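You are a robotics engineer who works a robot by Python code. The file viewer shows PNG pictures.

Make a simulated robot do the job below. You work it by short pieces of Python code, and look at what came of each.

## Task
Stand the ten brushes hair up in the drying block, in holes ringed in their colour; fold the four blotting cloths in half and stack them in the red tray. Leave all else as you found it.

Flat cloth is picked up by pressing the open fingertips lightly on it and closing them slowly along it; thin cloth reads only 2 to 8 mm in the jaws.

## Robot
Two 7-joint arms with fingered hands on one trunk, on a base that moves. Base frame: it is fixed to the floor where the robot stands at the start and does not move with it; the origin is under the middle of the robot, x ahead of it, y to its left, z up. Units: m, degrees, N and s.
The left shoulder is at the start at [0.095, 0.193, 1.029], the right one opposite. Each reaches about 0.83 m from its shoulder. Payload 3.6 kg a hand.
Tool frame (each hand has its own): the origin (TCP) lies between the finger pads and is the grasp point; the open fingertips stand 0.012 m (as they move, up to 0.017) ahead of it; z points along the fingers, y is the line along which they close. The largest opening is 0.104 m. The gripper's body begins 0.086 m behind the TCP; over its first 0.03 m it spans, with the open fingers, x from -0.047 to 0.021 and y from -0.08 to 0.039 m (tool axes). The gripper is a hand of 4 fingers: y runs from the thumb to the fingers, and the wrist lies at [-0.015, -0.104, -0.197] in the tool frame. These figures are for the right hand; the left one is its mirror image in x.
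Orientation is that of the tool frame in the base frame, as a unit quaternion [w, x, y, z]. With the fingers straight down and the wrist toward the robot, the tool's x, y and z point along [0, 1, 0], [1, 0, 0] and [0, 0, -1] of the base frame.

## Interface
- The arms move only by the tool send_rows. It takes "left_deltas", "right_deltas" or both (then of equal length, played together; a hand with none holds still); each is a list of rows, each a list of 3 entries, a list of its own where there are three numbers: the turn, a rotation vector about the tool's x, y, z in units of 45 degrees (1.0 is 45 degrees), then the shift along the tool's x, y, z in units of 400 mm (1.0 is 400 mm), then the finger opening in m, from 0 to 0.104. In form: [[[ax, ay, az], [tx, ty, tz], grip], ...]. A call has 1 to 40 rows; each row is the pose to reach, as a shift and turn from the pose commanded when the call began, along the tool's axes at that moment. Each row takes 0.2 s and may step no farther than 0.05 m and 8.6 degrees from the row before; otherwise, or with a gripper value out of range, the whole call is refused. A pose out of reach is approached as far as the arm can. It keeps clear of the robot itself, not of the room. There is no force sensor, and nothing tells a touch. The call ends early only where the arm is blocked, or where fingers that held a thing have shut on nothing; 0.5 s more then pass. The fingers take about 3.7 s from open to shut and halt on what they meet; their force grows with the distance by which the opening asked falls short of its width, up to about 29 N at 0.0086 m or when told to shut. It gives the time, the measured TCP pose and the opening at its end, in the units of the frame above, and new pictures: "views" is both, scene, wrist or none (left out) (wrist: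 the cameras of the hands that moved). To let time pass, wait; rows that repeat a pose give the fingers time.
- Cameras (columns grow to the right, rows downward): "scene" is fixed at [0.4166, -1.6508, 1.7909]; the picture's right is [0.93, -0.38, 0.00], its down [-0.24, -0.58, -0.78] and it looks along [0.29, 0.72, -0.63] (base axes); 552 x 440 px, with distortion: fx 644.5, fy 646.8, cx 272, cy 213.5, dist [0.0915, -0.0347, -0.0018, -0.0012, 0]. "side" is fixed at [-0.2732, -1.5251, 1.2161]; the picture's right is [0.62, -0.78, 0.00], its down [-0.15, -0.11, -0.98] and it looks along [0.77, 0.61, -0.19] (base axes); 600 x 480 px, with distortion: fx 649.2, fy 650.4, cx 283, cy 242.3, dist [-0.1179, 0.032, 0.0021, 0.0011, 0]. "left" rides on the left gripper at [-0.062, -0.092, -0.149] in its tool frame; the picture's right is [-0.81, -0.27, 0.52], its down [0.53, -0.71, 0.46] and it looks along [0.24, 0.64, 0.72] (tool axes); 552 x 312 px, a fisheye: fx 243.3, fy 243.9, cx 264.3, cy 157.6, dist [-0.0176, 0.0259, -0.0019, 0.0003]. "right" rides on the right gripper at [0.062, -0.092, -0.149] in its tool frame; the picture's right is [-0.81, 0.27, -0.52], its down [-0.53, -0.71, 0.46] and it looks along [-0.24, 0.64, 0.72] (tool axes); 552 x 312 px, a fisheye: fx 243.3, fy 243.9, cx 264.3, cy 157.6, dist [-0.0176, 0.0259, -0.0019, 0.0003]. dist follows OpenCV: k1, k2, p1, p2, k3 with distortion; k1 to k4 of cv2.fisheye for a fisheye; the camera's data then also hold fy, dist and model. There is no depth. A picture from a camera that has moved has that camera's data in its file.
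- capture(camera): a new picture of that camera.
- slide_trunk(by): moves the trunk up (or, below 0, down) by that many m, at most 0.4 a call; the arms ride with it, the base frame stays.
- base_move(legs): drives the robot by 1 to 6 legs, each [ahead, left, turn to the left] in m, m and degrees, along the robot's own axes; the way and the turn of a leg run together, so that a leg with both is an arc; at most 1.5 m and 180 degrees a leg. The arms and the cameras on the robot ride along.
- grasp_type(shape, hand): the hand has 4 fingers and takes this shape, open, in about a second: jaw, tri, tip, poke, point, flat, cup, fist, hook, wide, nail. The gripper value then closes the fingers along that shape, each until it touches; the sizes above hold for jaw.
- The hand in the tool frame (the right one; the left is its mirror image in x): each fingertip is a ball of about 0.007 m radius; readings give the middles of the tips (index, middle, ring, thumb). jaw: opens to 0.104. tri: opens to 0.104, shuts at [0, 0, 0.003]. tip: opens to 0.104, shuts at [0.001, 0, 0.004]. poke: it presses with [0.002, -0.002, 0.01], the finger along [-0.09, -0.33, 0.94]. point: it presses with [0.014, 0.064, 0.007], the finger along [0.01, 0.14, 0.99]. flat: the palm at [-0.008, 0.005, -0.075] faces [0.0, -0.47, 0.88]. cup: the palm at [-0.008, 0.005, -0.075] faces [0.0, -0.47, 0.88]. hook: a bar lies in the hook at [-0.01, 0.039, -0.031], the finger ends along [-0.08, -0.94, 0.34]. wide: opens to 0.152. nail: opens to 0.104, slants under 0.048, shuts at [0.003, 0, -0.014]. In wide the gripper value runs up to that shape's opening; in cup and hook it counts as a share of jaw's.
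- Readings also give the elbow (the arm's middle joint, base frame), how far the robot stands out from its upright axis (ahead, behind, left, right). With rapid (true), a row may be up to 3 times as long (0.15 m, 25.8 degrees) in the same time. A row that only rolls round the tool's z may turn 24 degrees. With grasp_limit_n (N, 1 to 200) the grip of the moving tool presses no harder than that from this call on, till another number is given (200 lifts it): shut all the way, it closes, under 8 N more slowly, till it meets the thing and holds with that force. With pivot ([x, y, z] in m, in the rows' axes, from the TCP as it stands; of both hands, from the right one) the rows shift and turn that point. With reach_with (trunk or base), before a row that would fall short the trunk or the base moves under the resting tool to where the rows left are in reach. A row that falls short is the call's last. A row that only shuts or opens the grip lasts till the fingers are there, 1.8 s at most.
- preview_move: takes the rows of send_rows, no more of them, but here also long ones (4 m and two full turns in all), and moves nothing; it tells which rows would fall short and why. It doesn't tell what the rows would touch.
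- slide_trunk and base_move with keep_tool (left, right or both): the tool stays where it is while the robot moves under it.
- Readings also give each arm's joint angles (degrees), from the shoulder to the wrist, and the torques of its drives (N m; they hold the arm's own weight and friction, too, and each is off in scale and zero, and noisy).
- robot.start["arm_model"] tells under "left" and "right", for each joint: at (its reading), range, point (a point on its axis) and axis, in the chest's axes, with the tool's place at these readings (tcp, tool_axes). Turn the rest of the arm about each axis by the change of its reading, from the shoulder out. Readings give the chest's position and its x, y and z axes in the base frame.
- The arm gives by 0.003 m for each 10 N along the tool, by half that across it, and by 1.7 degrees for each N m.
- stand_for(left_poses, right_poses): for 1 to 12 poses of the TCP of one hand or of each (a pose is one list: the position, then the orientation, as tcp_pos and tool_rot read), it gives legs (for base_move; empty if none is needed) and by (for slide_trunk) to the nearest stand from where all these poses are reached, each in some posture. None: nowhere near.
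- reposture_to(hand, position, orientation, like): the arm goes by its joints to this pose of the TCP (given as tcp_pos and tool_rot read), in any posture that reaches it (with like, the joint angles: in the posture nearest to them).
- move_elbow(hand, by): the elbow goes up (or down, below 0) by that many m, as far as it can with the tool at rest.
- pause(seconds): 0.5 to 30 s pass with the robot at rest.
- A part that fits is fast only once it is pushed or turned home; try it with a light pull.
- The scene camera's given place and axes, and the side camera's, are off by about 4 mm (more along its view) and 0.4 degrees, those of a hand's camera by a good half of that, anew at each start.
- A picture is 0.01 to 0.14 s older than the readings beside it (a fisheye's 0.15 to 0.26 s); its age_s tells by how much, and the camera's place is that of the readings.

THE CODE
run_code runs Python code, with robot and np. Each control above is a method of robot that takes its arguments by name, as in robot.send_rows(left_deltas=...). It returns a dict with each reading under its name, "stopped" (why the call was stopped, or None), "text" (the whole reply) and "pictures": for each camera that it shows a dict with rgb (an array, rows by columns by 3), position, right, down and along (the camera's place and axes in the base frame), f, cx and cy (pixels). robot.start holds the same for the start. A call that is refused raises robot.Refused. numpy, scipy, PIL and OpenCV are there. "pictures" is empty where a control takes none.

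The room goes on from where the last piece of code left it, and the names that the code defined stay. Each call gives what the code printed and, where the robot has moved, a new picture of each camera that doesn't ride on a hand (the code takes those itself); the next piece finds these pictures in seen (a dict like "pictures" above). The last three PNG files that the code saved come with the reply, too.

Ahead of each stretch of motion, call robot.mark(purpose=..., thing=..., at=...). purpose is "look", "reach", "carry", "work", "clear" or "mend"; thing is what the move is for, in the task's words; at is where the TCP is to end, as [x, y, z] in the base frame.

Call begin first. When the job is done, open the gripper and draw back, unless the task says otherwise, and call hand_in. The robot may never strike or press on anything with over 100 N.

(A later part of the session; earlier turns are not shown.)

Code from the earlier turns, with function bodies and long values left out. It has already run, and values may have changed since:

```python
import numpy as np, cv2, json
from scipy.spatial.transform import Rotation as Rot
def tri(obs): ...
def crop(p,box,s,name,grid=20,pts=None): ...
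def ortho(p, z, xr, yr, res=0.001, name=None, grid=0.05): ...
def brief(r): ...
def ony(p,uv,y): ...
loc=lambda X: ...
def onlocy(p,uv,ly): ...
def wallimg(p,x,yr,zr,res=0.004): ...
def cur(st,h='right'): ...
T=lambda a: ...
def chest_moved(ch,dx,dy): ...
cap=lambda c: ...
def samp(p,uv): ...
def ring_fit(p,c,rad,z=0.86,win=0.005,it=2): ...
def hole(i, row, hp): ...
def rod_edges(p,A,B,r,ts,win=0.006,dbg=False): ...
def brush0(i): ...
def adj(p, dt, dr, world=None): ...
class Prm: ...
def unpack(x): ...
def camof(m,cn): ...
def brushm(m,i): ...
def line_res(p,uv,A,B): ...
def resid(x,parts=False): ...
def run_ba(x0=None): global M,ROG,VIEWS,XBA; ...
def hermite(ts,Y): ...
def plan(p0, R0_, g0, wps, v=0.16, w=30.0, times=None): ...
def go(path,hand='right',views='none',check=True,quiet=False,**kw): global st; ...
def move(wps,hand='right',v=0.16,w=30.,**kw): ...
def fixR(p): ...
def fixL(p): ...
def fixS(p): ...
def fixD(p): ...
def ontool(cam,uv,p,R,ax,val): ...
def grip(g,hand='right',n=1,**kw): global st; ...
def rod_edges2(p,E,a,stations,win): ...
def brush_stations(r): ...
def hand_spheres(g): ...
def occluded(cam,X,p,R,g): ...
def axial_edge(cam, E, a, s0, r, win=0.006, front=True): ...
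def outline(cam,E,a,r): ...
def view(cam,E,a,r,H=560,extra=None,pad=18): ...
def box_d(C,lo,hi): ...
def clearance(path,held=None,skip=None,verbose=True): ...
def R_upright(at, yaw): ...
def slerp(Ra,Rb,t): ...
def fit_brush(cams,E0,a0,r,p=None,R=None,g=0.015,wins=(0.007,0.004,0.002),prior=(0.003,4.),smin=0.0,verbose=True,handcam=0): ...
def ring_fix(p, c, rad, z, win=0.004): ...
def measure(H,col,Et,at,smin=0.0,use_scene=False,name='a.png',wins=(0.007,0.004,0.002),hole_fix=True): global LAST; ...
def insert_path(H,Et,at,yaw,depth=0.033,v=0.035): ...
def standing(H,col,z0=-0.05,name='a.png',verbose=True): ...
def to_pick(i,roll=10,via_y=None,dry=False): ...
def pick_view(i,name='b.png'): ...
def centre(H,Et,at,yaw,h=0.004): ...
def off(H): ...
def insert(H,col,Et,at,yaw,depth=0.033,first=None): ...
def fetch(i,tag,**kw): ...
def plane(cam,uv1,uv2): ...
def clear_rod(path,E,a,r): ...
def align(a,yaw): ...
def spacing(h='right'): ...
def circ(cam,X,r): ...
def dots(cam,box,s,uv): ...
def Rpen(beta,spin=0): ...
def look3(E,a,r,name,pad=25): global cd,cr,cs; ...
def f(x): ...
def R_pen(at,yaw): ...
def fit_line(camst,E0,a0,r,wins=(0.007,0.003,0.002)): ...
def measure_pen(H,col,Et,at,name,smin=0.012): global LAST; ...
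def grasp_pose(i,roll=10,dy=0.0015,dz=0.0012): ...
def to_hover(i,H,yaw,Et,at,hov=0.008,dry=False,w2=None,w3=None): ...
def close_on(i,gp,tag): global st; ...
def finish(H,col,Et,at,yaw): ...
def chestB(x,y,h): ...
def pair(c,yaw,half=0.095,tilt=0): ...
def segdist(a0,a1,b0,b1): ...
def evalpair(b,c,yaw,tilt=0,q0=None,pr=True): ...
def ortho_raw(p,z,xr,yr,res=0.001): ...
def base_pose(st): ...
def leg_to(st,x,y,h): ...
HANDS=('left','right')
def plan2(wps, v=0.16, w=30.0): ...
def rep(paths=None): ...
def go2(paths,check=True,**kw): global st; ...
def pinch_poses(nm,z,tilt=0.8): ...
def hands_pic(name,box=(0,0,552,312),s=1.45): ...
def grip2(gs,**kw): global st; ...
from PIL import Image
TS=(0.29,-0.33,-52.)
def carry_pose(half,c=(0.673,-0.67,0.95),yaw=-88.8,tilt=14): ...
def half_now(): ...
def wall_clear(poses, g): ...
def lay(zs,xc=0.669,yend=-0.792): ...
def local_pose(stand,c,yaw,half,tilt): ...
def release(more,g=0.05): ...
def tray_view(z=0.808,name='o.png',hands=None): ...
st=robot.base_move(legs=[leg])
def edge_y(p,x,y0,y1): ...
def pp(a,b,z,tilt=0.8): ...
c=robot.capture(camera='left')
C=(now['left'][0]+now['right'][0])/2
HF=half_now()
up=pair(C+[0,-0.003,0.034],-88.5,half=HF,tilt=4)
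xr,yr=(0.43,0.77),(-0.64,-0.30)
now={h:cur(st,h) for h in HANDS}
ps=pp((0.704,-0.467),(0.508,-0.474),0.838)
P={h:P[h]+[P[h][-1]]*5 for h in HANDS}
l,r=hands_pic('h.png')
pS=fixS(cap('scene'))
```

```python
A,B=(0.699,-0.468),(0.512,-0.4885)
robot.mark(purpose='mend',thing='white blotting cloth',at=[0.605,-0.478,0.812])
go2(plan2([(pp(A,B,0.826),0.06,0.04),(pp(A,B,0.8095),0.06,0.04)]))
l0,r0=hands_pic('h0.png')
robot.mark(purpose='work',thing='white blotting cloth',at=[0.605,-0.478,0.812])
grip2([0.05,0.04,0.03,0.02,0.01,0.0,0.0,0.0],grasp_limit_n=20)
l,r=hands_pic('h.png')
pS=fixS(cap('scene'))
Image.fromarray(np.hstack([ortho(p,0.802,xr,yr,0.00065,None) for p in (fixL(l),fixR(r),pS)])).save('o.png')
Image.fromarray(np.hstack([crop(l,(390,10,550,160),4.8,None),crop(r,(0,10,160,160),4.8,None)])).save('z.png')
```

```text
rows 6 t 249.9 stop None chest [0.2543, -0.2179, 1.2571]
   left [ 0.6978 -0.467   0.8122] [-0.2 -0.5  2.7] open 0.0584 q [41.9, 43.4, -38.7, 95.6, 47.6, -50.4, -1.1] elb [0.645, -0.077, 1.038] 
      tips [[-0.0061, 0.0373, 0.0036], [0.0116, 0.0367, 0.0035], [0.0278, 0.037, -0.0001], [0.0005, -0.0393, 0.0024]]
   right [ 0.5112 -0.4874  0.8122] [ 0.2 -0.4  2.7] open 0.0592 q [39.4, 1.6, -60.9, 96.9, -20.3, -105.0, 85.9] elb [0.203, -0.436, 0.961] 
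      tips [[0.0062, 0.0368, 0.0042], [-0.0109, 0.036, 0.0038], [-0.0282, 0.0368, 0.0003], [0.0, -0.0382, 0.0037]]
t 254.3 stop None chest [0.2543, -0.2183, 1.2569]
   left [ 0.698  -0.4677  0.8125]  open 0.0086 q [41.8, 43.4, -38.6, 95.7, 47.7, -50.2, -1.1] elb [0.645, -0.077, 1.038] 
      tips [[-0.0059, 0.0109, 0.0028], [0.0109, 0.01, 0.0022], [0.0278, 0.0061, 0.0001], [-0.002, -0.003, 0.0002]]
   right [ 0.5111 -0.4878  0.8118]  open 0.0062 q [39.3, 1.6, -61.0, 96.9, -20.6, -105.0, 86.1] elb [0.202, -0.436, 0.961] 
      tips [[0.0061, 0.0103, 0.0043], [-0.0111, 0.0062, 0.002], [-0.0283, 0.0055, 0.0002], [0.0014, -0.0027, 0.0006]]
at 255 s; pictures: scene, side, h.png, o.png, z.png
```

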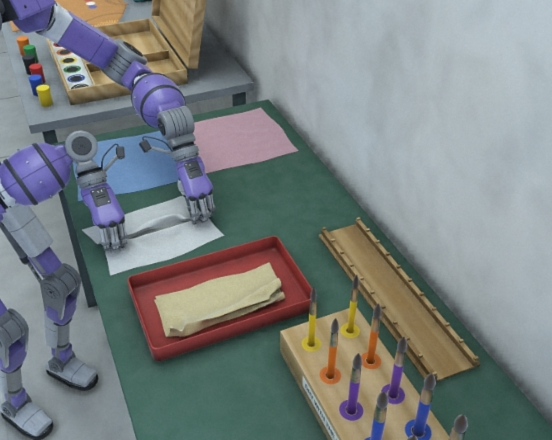

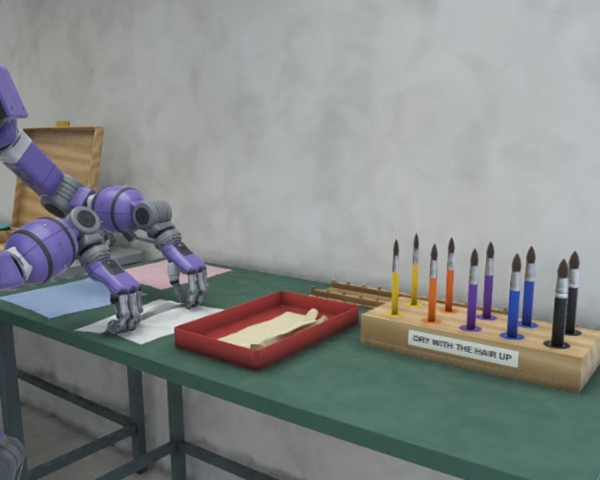

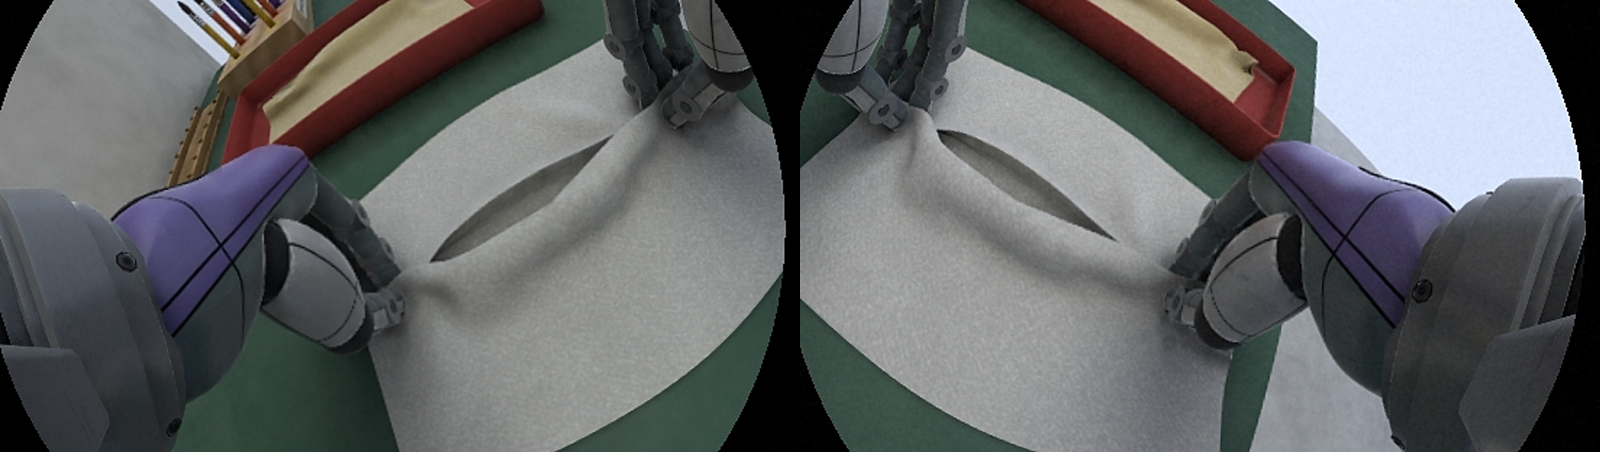

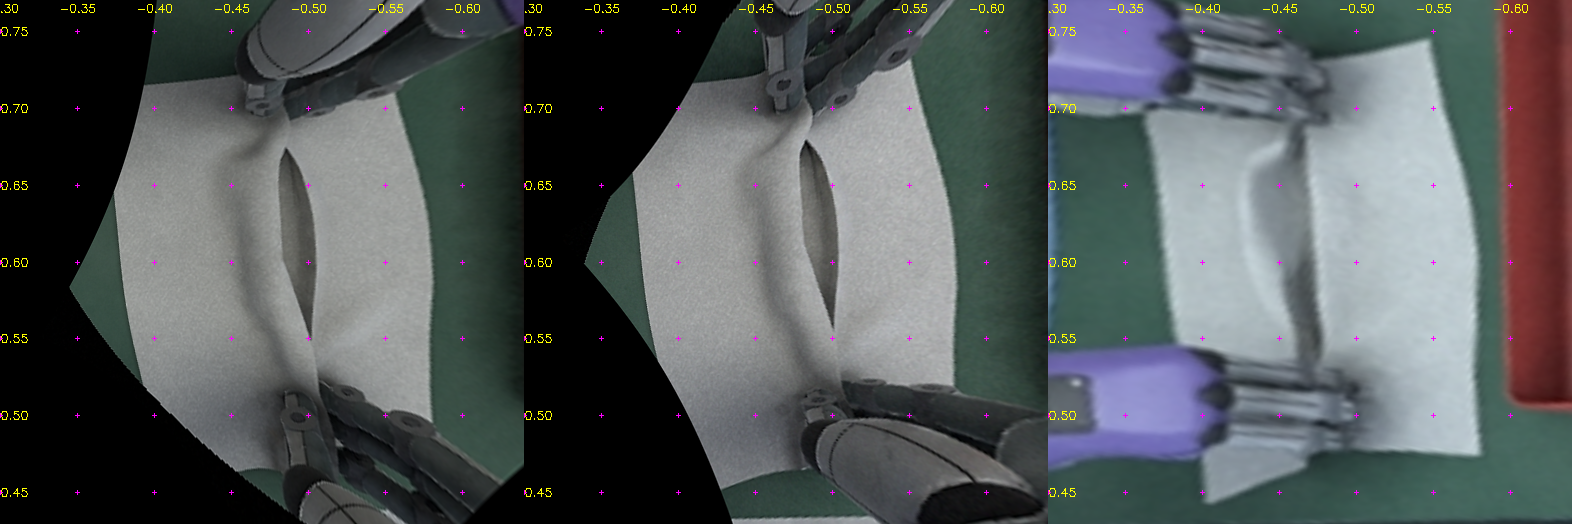

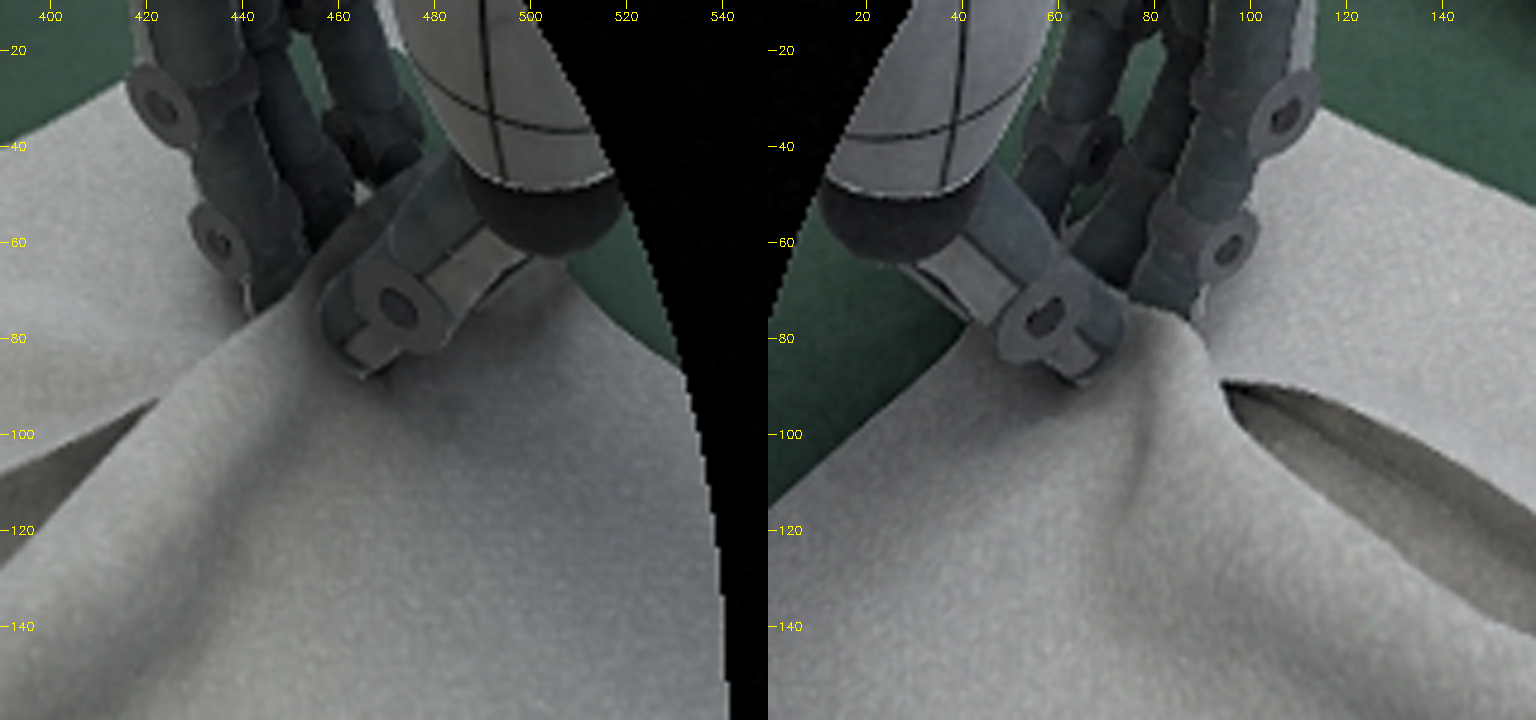

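```python
robot.mark(purpose='mend',thing='white blotting cloth',at=[0.605,-0.478,0.812])
grip2([0.045,0.09,0.104])
l,r=hands_pic('h.png')
pS=fixS(cap('scene'))
Image.fromarray(np.hstack([ortho(p,0.802,xr,yr,0.00065,None) for p in (fixL(l),fixR(r),pS)])).save('o.png')
```

```text
t 257.8 stop None chest [0.2544, -0.2174, 1.2569]
   left [ 0.6976 -0.4653  0.8114]  open 0.0988 q [41.5, 43.6, -38.6, 95.9, 47.6, -50.0, -1.1] elb [0.645, -0.075, 1.037] 
      tips [[-0.006, 0.058, 0.0025], [0.0104, 0.0587, 0.004], [0.0284, 0.0591, 0.0003], [0.0004, -0.0604, 0.0003]]
   right [ 0.5115 -0.4857  0.8117]  open 0.0982 q [39.3, 1.5, -61.4, 96.8, -21.0, -105.1, 86.2] elb [0.203, -0.435, 0.961] 
      tips [[0.0059, 0.0542, 0.0038], [-0.0111, 0.0595, 0.0037], [-0.0275, 0.0603, 0.0002], [0.0002, -0.0598, 0.0007]]
at 258 s; pictures: scene, side, h.png, o.png
```

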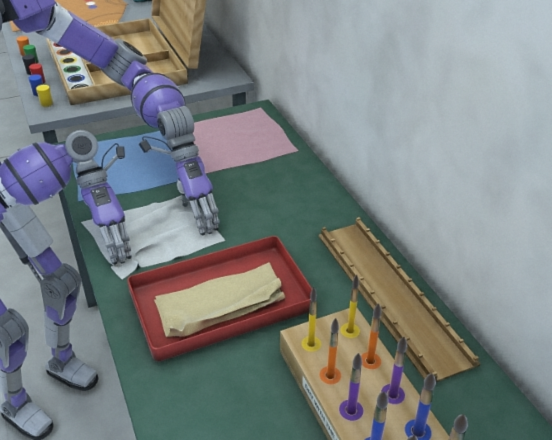

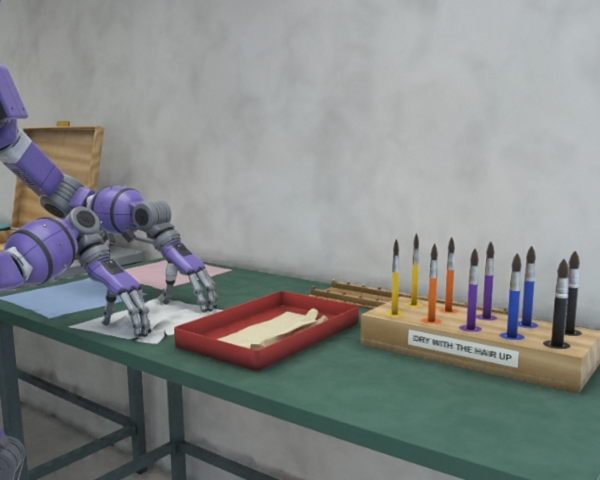

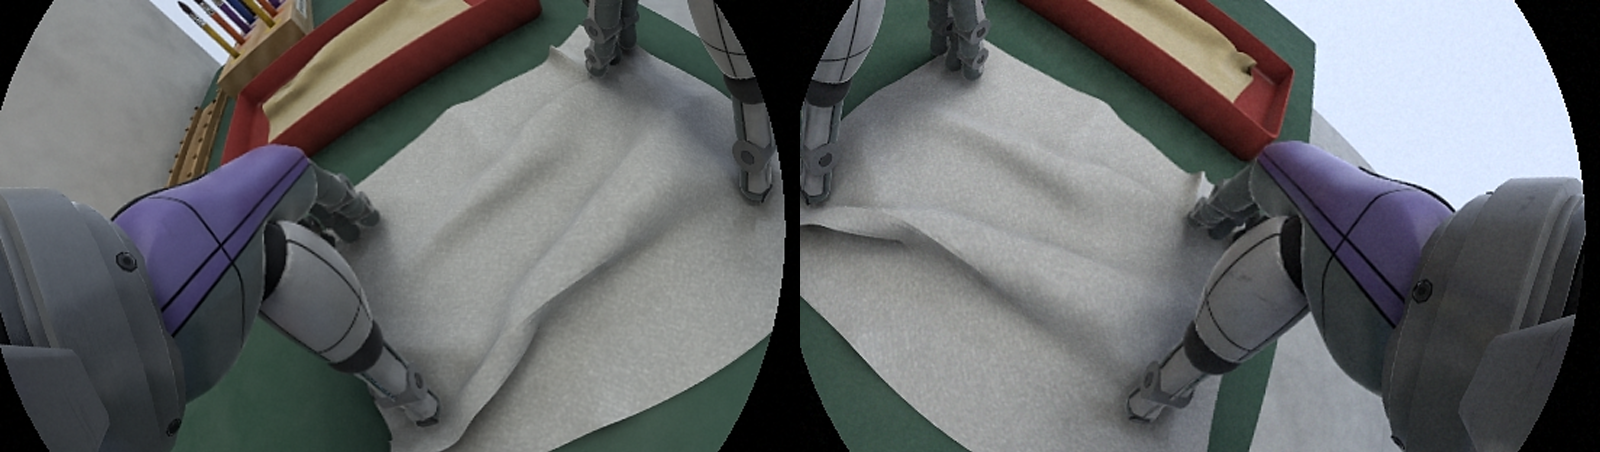

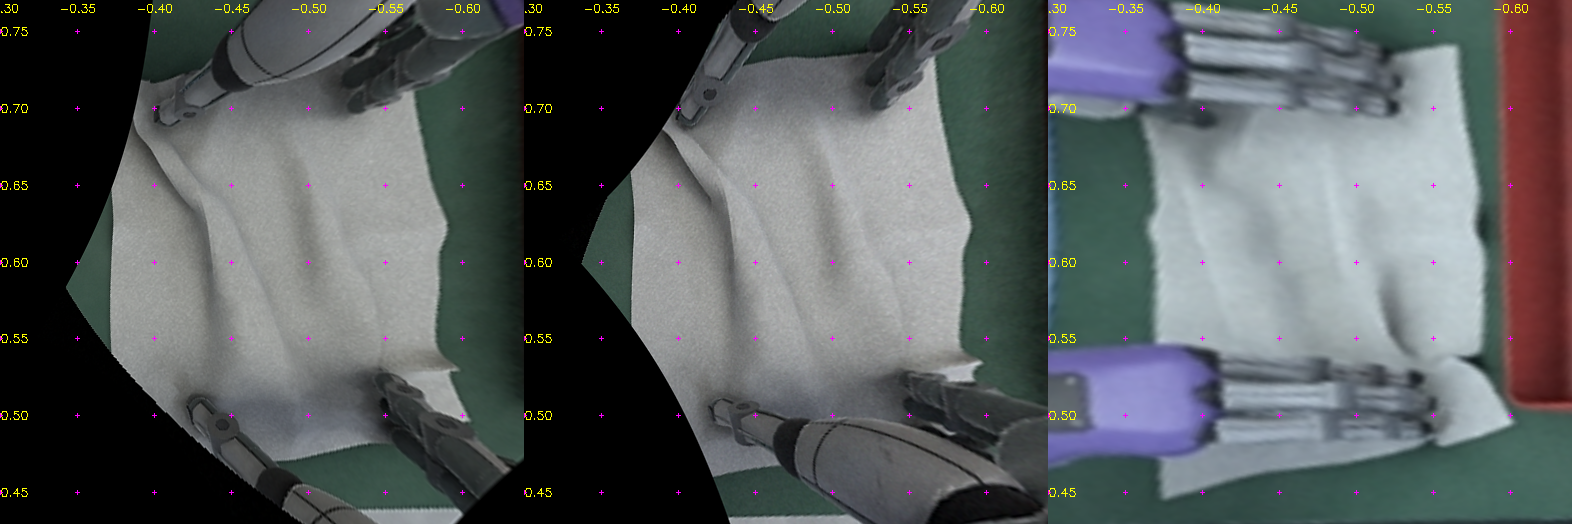

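```python
robot.mark(purpose='mend',thing='white blotting cloth',at=[0.605,-0.472,0.845])
now={h:cur(st,h) for h in HANDS}
up={h:(now[h][0]+[0,0,0.016],now[h][1]) for h in HANDS}
ps=pp((0.700,-0.447),(0.512,-0.500),0.845)
P=plan2([(up,0.098,0.06),(ps,0.05,0.03)],w=10)
go2(P)
l,r=hands_pic('h.png')
pS=fixS(cap('scene')); pD=fixD(cap('side'))
Image.fromarray(np.hstack([ortho(p,0.802,xr,yr,0.00065,None) for p in (fixL(l),fixR(r),pS)])).save('o.png')
Image.fromarray(np.hstack([crop(pS,(70,180,240,295),4.6,None),crop(pD,(60,270,220,360),5,None)[:529] if False else cv2.resize(crop(pD,(60,260,220,368),5,None),(784,529))])).save('z.png')
```

```text
rows 8 t 260.1 stop None chest [0.2549, -0.2184, 1.2571]
   left [ 0.6997 -0.4468  0.8431] [ 0.7 -1.3 -1.9] open 0.05 q [37.6, 46.5, -33.8, 105.7, 39.6, -56.5, 14.5] elb [0.645, -0.054, 1.043] 
      tips [[-0.0062, 0.0322, 0.0043], [0.011, 0.0318, 0.0041], [0.0273, 0.0334, -0.0005], [0.0001, -0.0328, 0.003]]
   right [ 0.5106 -0.5002  0.8426] [-0.4 -1.7 -2.4] open 0.0502 q [42.5, 6.0, -60.5, 104.6, -14.4, -104.9, 77.0] elb [0.194, -0.463, 0.968] 
      tips [[0.0062, 0.0319, 0.0038], [-0.0108, 0.0324, 0.0038], [-0.027, 0.033, -0.0004], [-0.0007, -0.0328, 0.0024]]
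at 260 s; pictures: scene, side, h.png, o.png, z.png
```

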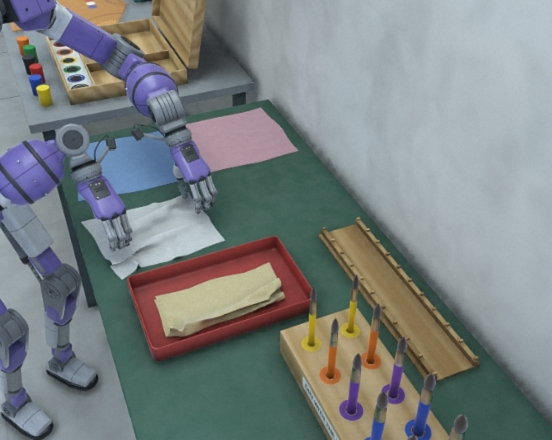

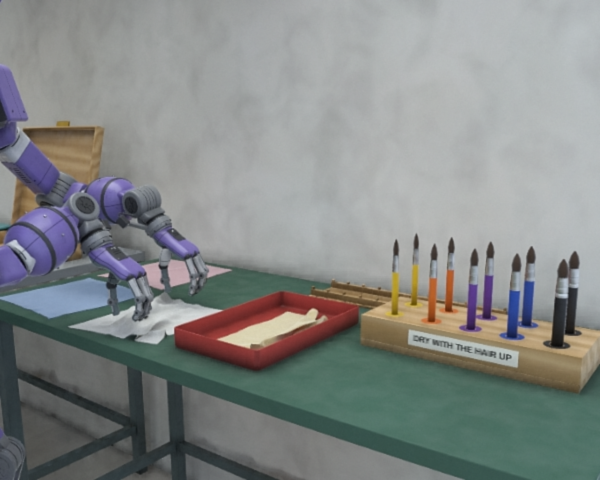

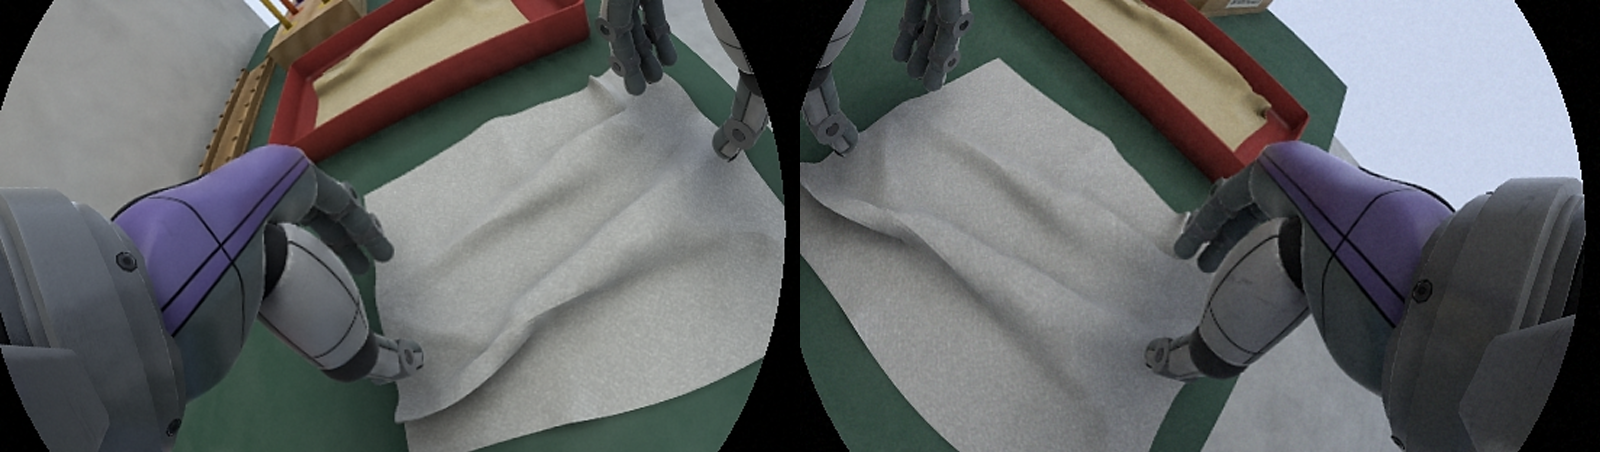

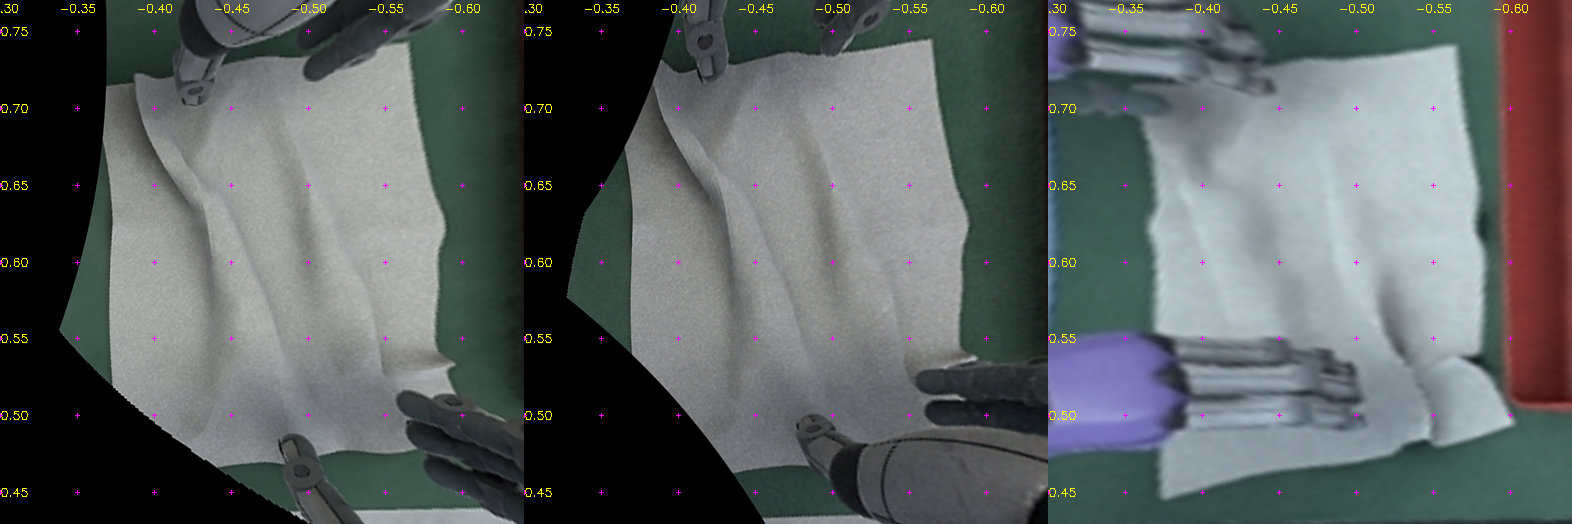

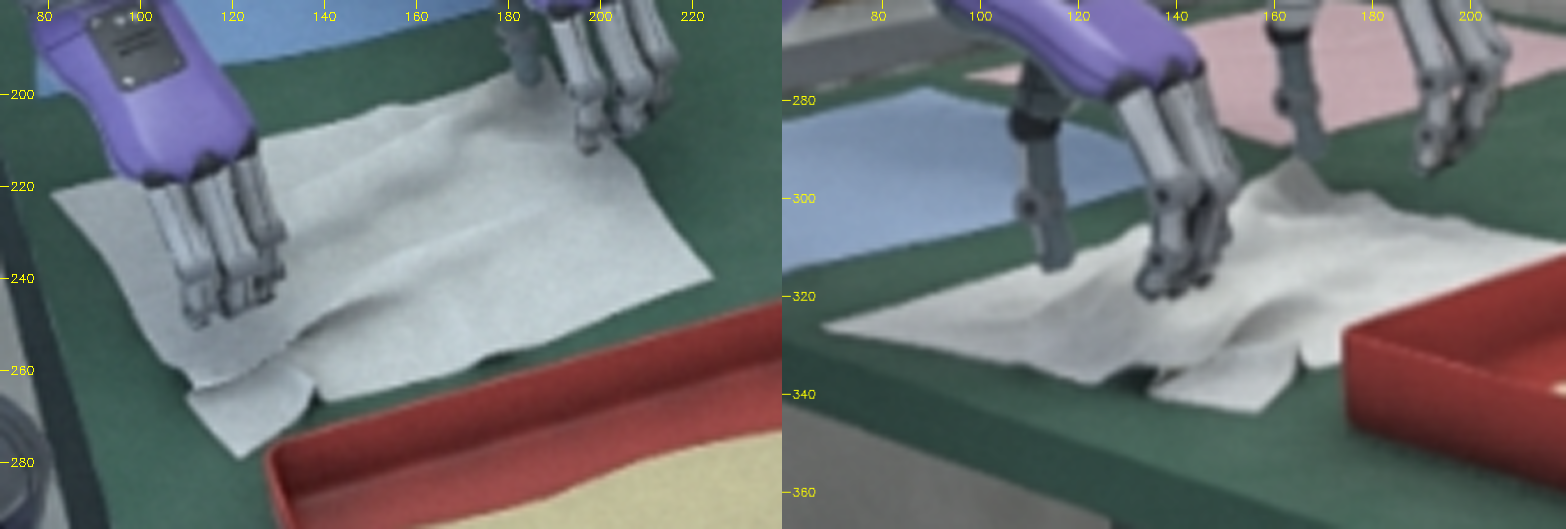

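```python
A,B=(0.697,-0.4475),(0.513,-0.498)
robot.mark(purpose='mend',thing='white blotting cloth',at=[0.605,-0.473,0.812])
go2(plan2([(pp(A,B,0.8095),0.05,0.045)]))
l0,r0=hands_pic('h0.png')
robot.mark(purpose='work',thing='white blotting cloth',at=[0.605,-0.473,0.812])
grip2([0.04,0.03,0.02,0.01,0.0,0.0],grasp_limit_n=20)
l,r=hands_pic('h.png')
pS=fixS(cap('scene'))
Image.fromarray(np.hstack([ortho(p,0.802,xr,yr,0.00065,None) for p in (fixL(l),fixR(r),pS)])).save('o.png')
Image.fromarray(np.hstack([crop(l,(390,10,550,160),4.8,None),crop(r,(0,10,160,160),4.8,None)])).save('z.png')
```

```text
rows 6 t 261.8 stop None chest [0.2543, -0.2178, 1.2573]
   left [ 0.696  -0.4459  0.8124] [0.  0.1 2.9] open 0.05 q [35.9, 44.6, -35.2, 101.8, 37.8, -52.3, 12.7] elb [0.636, -0.055, 1.033] 
      tips [[-0.0062, 0.0322, 0.0043], [0.011, 0.0318, 0.0041], [0.0273, 0.0334, -0.0005], [0.0018, -0.0335, 0.0025]]
   right [ 0.5125 -0.4966  0.8123] [ 0.5 -0.1  2.8] open 0.0502 q [40.5, 5.5, -61.6, 99.6, -16.8, -100.1, 79.8] elb [0.19, -0.453, 0.963] 
      tips [[0.0062, 0.0319, 0.0038], [-0.0108, 0.0324, 0.0038], [-0.027, 0.033, -0.0004], [-0.0001, -0.0327, 0.0025]]
t 264.1 stop None chest [0.2545, -0.218, 1.2572]
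   left [ 0.6964 -0.4461  0.8121]  open 0.0084 q [35.8, 44.7, -35.1, 101.7, 37.8, -52.0, 12.7] elb [0.636, -0.055, 1.033] 
      tips [[-0.0054, 0.0108, 0.0044], [0.0107, 0.0095, 0.0022], [0.0277, 0.0066, 0.0018], [-0.0007, -0.0005, -0.0018]]
   right [ 0.5123 -0.4972  0.8115]  open 0.0088 q [40.5, 5.5, -61.9, 99.5, -17.2, -100.0, 80.0] elb [0.189, -0.453, 0.963] 
      tips [[0.0062, 0.0094, 0.0035], [-0.0105, 0.0073, 0.0019], [-0.0271, 0.0065, -0.0002], [0.001, -0.001, -0.0014]]
at 264 s; pictures: scene, side, h.png, o.png, z.png
```

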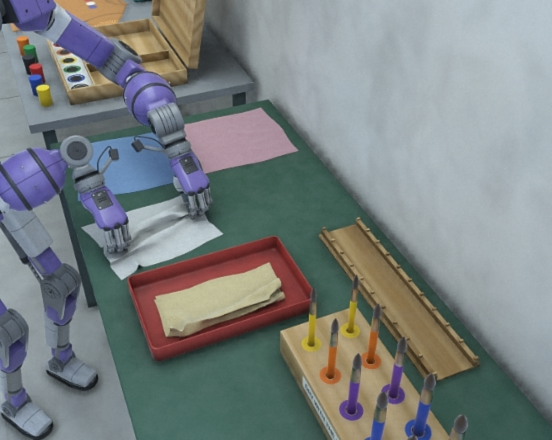

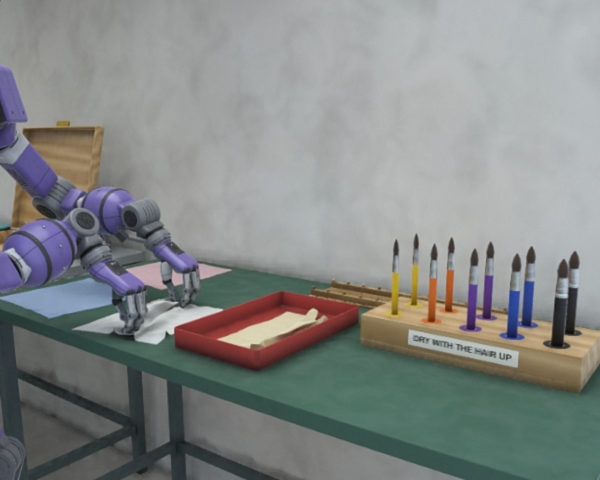

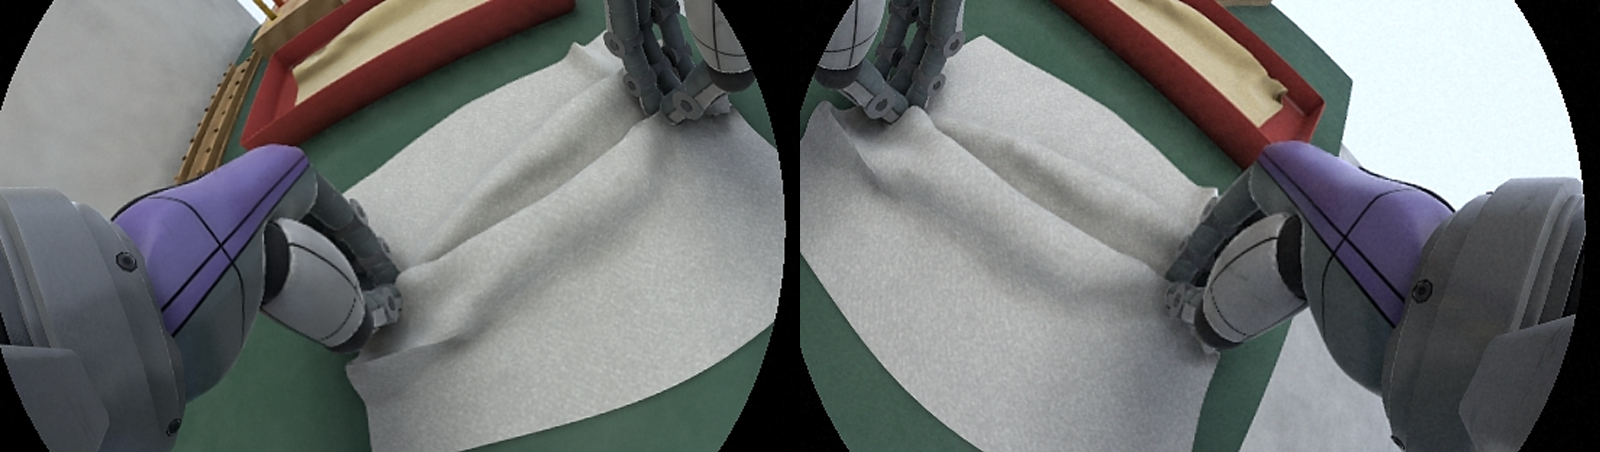

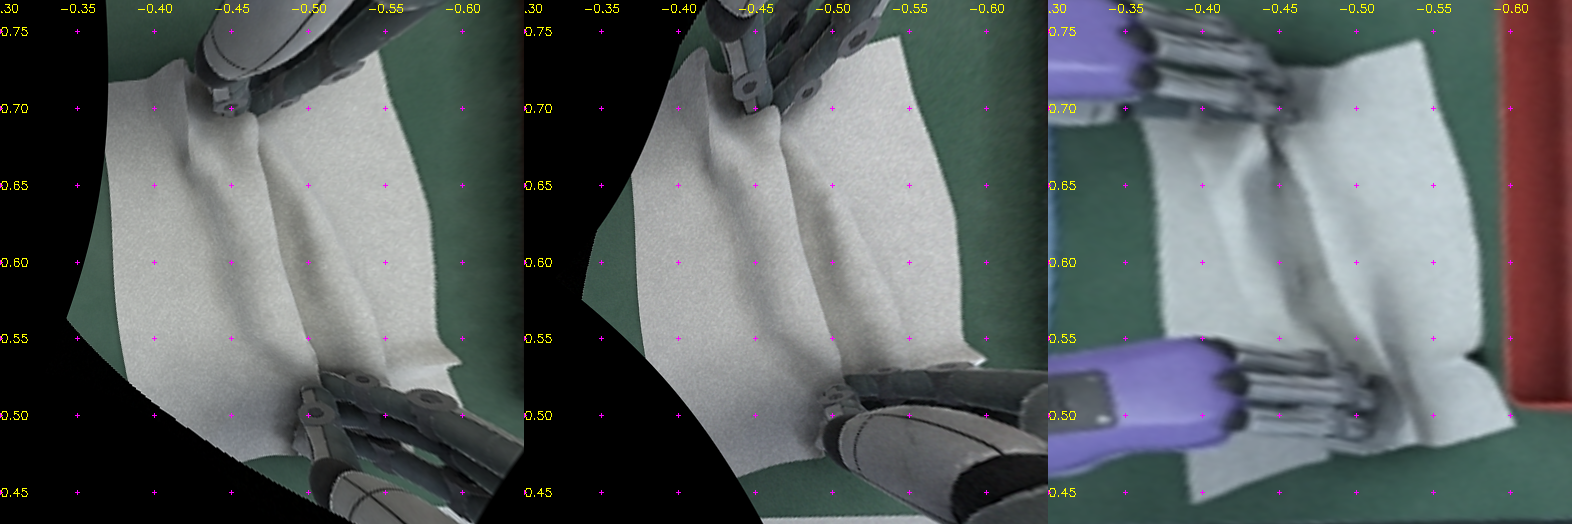

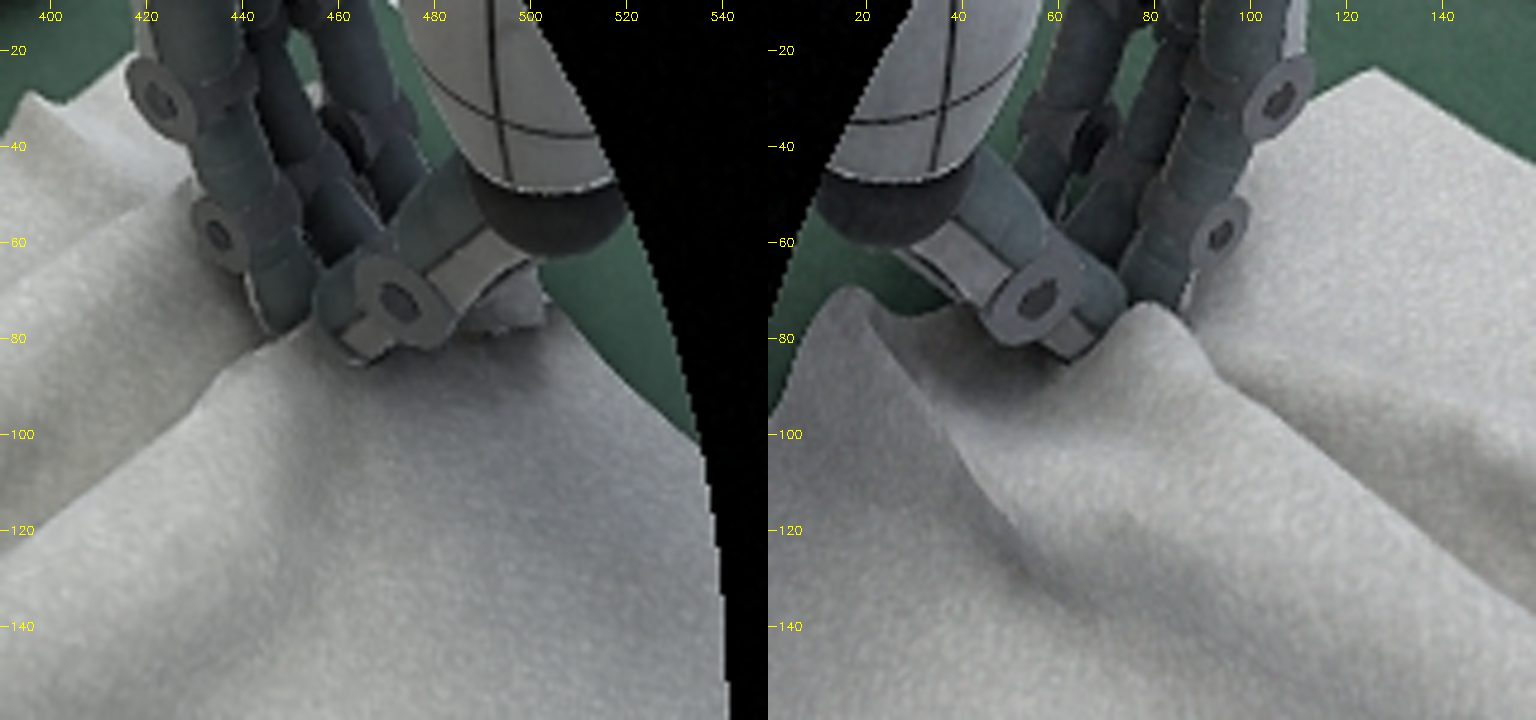

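```python
now={h:cur(st,h) for h in HANDS}; C=(now['left'][0]+now['right'][0])/2; HF=half_now()
d=now['left'][0]-now['right'][0]; yw=np.degrees(np.arctan2(-d[0],d[1])); print(C,HF,yw)
cp=carry_pose(HF,c=(0.670,-0.668,0.943),tilt=15); cc=(cp['left'][0]+cp['right'][0])/2; print(cc)
robot.mark(purpose='work',thing='white blotting cloth',at=[float(v) for v in cc])
paths=plan2([(pair(C+[0,-0.002,0.03],yw,half=HF,tilt=3),0.0,0.045),(pair(C+[0.005,-0.02,0.085],yw-6,half=HF,tilt=10),0.0,0.07),(cp,0.0,0.08)],w=20)
go2(paths)
l,r=hands_pic('h.png')
pS=fixS(cap('scene')); pD=fixD(cap('side'))
Image.fromarray(np.hstack([crop(pS,(80,130,260,290),4.4,None),crop(pD,(80,200,260,360),4.4,None)])).save('z.png')
```

```text
[ 0.6043 -0.4717  0.8118] 0.09553059719273194 -74.48712567294149
[ 0.6191 -0.5327  0.943 ]
rows 14 t 267.8 stop None chest [0.255, -0.2182, 1.2573]
   left [ 0.7143 -0.5307  0.9403] [-0.3 -0.4 -2.7] open 0.002 q [51.2, 44.8, -34.6, 99.7, 59.1, -49.4, -6.4] elb [0.67, -0.097, 1.065] 
      tips [[-0.0082, 0.0044, 0.0035], [0.011, 0.0084, 0.0039], [0.0278, 0.0028, 0.0009], [-0.0004, 0.0043, -0.0021]]
   right [ 0.5236 -0.5347  0.9412] [-0.   0.5 -1.8] open 0.0 q [42.4, -7.3, -53.5, 103.6, -42.8, -115.2, 67.6] elb [0.249, -0.419, 0.975] 
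      tips [[0.0027, 0.009, 0.0044], [-0.0113, 0.0056, 0.0046], [-0.0265, 0.0015, 0.0004], [-0.0009, 0.0005, -0.0009]]
at 268 s; pictures: scene, side, h.png, z.png
```

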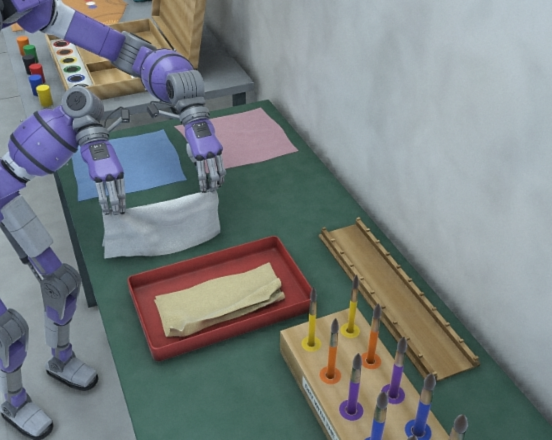

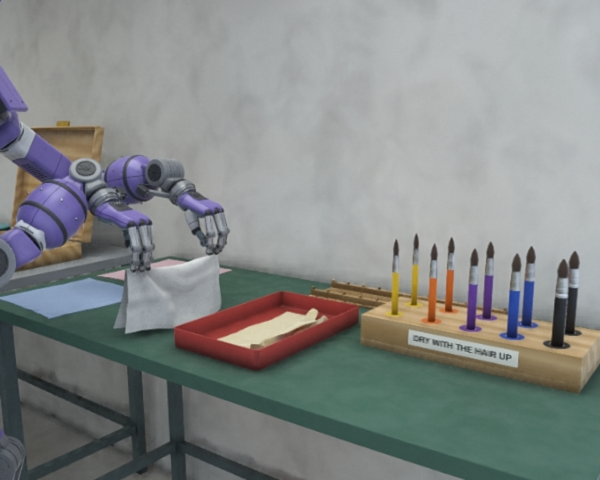

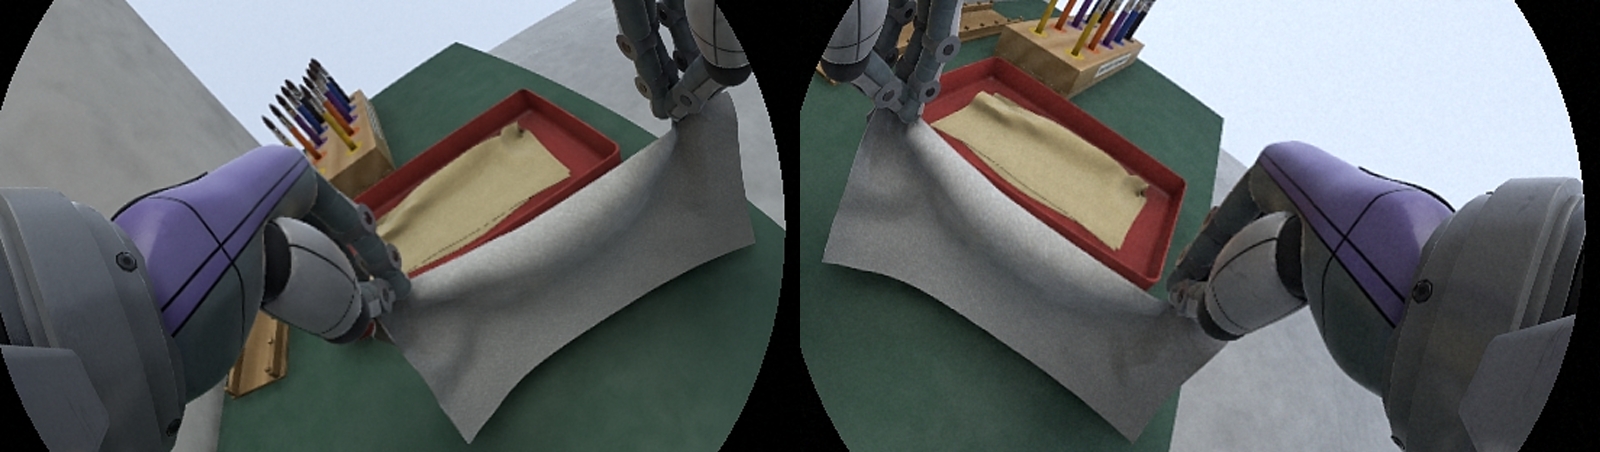

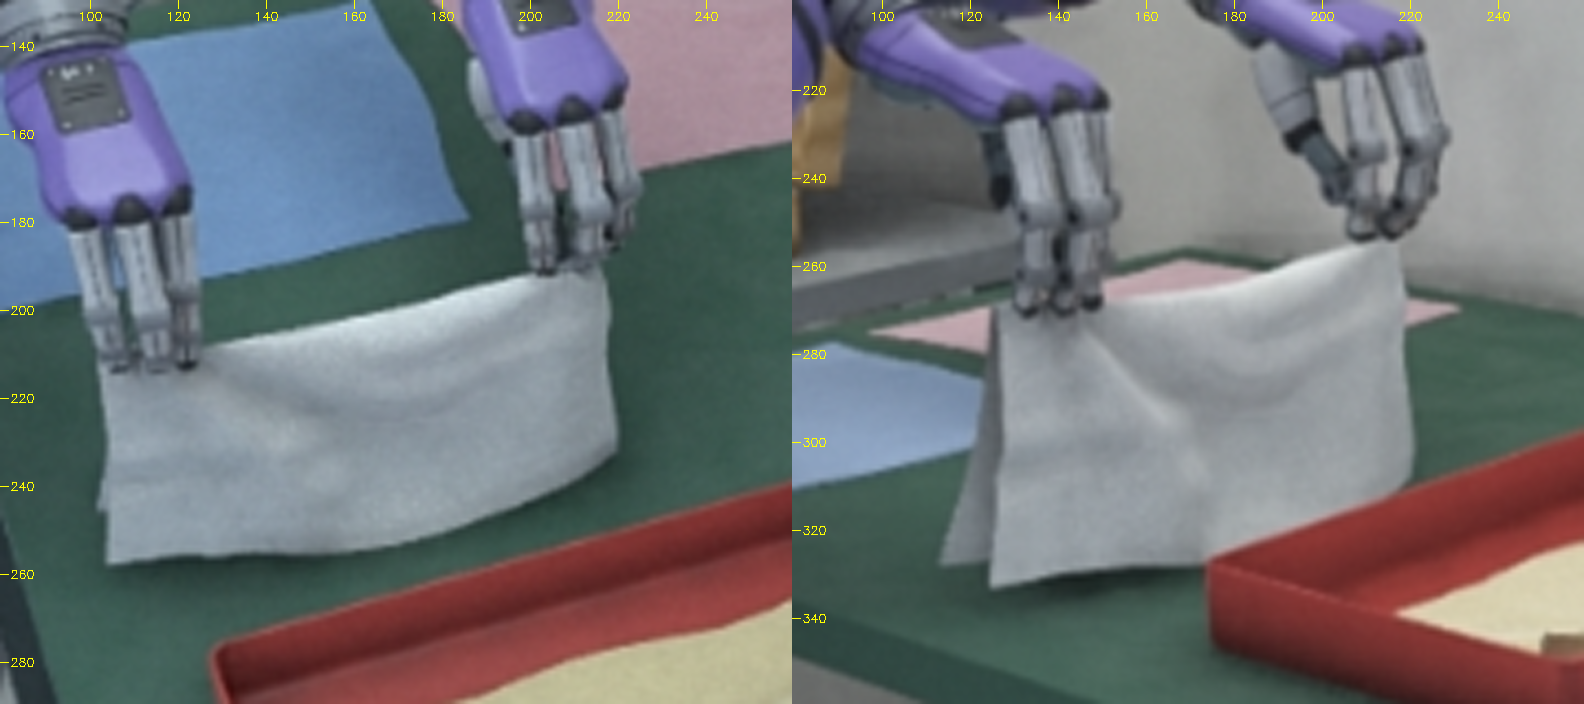

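```python
L_,R_=fixL(l),fixR(r)
pl_,pr_=cur(st,'left')[0],cur(st,'right')[0]
for nm,obs,t in [('near finger',[(pS,(103.5,258)),(pD,(124.5,333))],pr_),('near thumb',[(pS,(101.5,245.5)),(pD,(113,327.5)),(L_,(753/1.45,243/1.45))],pr_),('far thumb',[(L_,(469/1.45,443/1.45)),(R_,(23/1.45,262/1.45))],pl_),('far finger',[(pS,(220,231)),(pD,(220,309))],pl_)]:
    X,e=tri(obs); print(nm,X,np.round(X-t,3),round(np.hypot(*(X-t)[1:]),3),e)
print(leg_to(st,*TS))
```

```text
near finger [ 0.471  -0.5363  0.8152] [-0.053 -0.002 -0.126] 0.126 [array([-0.,  0.]), array([-0., -0.])]
near thumb [ 0.4754 -0.4988  0.8177] [-0.048  0.036 -0.123] 0.129 [array([0.6, 0.6]), array([ 1.4, -0.1]), array([ 3.7, -0.8])]
far thumb [ 0.7269 -0.4769  0.8405] [ 0.013  0.054 -0.1  ] 0.113 [array([0.2, 0.5]), array([ 0.4, -0.4])]
far finger [ 0.7412 -0.5335  0.8025] [ 0.027 -0.003 -0.138] 0.138 [array([0.5, 0.6]), array([-0.6, -0.5])]
[0.13695140341161263, -0.041442116643813955, -0.26696690495743525]
at 268 s; pictures: none, as the robot has not moved
```

```python
robot.mark(purpose='carry',thing='white blotting cloth',at=[0.670,-0.668,0.943])
leg=leg_to(st,*TS); leg[2]=0.0
st=robot.base_move(legs=[leg]); brief(st)
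l,r=hands_pic('h.png')
pS=fixS(cap('scene')); pD=fixD(cap('side'))
a=crop(pS,(120,180,320,370),4,None); b=crop(pD,(165,200,365,390),4,None)
Image.fromarray(np.hstack([a,b])).save('z.png')
```

```text
{'stopped': None, 'clock': 270.0, 'robot x, y, heading': [0.2893, -0.33, -51.8], 'chest position': [0.3072, -0.3518, 1.2574], 'stands out': [0.6, 0.26, 0.48, 0.26]}
left [0.767, -0.6638, 0.9406] [0.131, 0.991, 0.014, 0.001] 0.0006 [51.1, 44.8, -34.5, 99.8, 59.0, -49.4, -6.4] elb [0.722, -0.231, 1.065]
right [0.5762, -0.6684, 0.9406] [0.13, 0.991, 0.014, 0.0] 0.0 [42.4, -7.3, -53.4, 103.5, -42.6, -115.2, 67.6] elb [0.301, -0.553, 0.975]
at 270 s; pictures: scene, side, h.png, z.png
```

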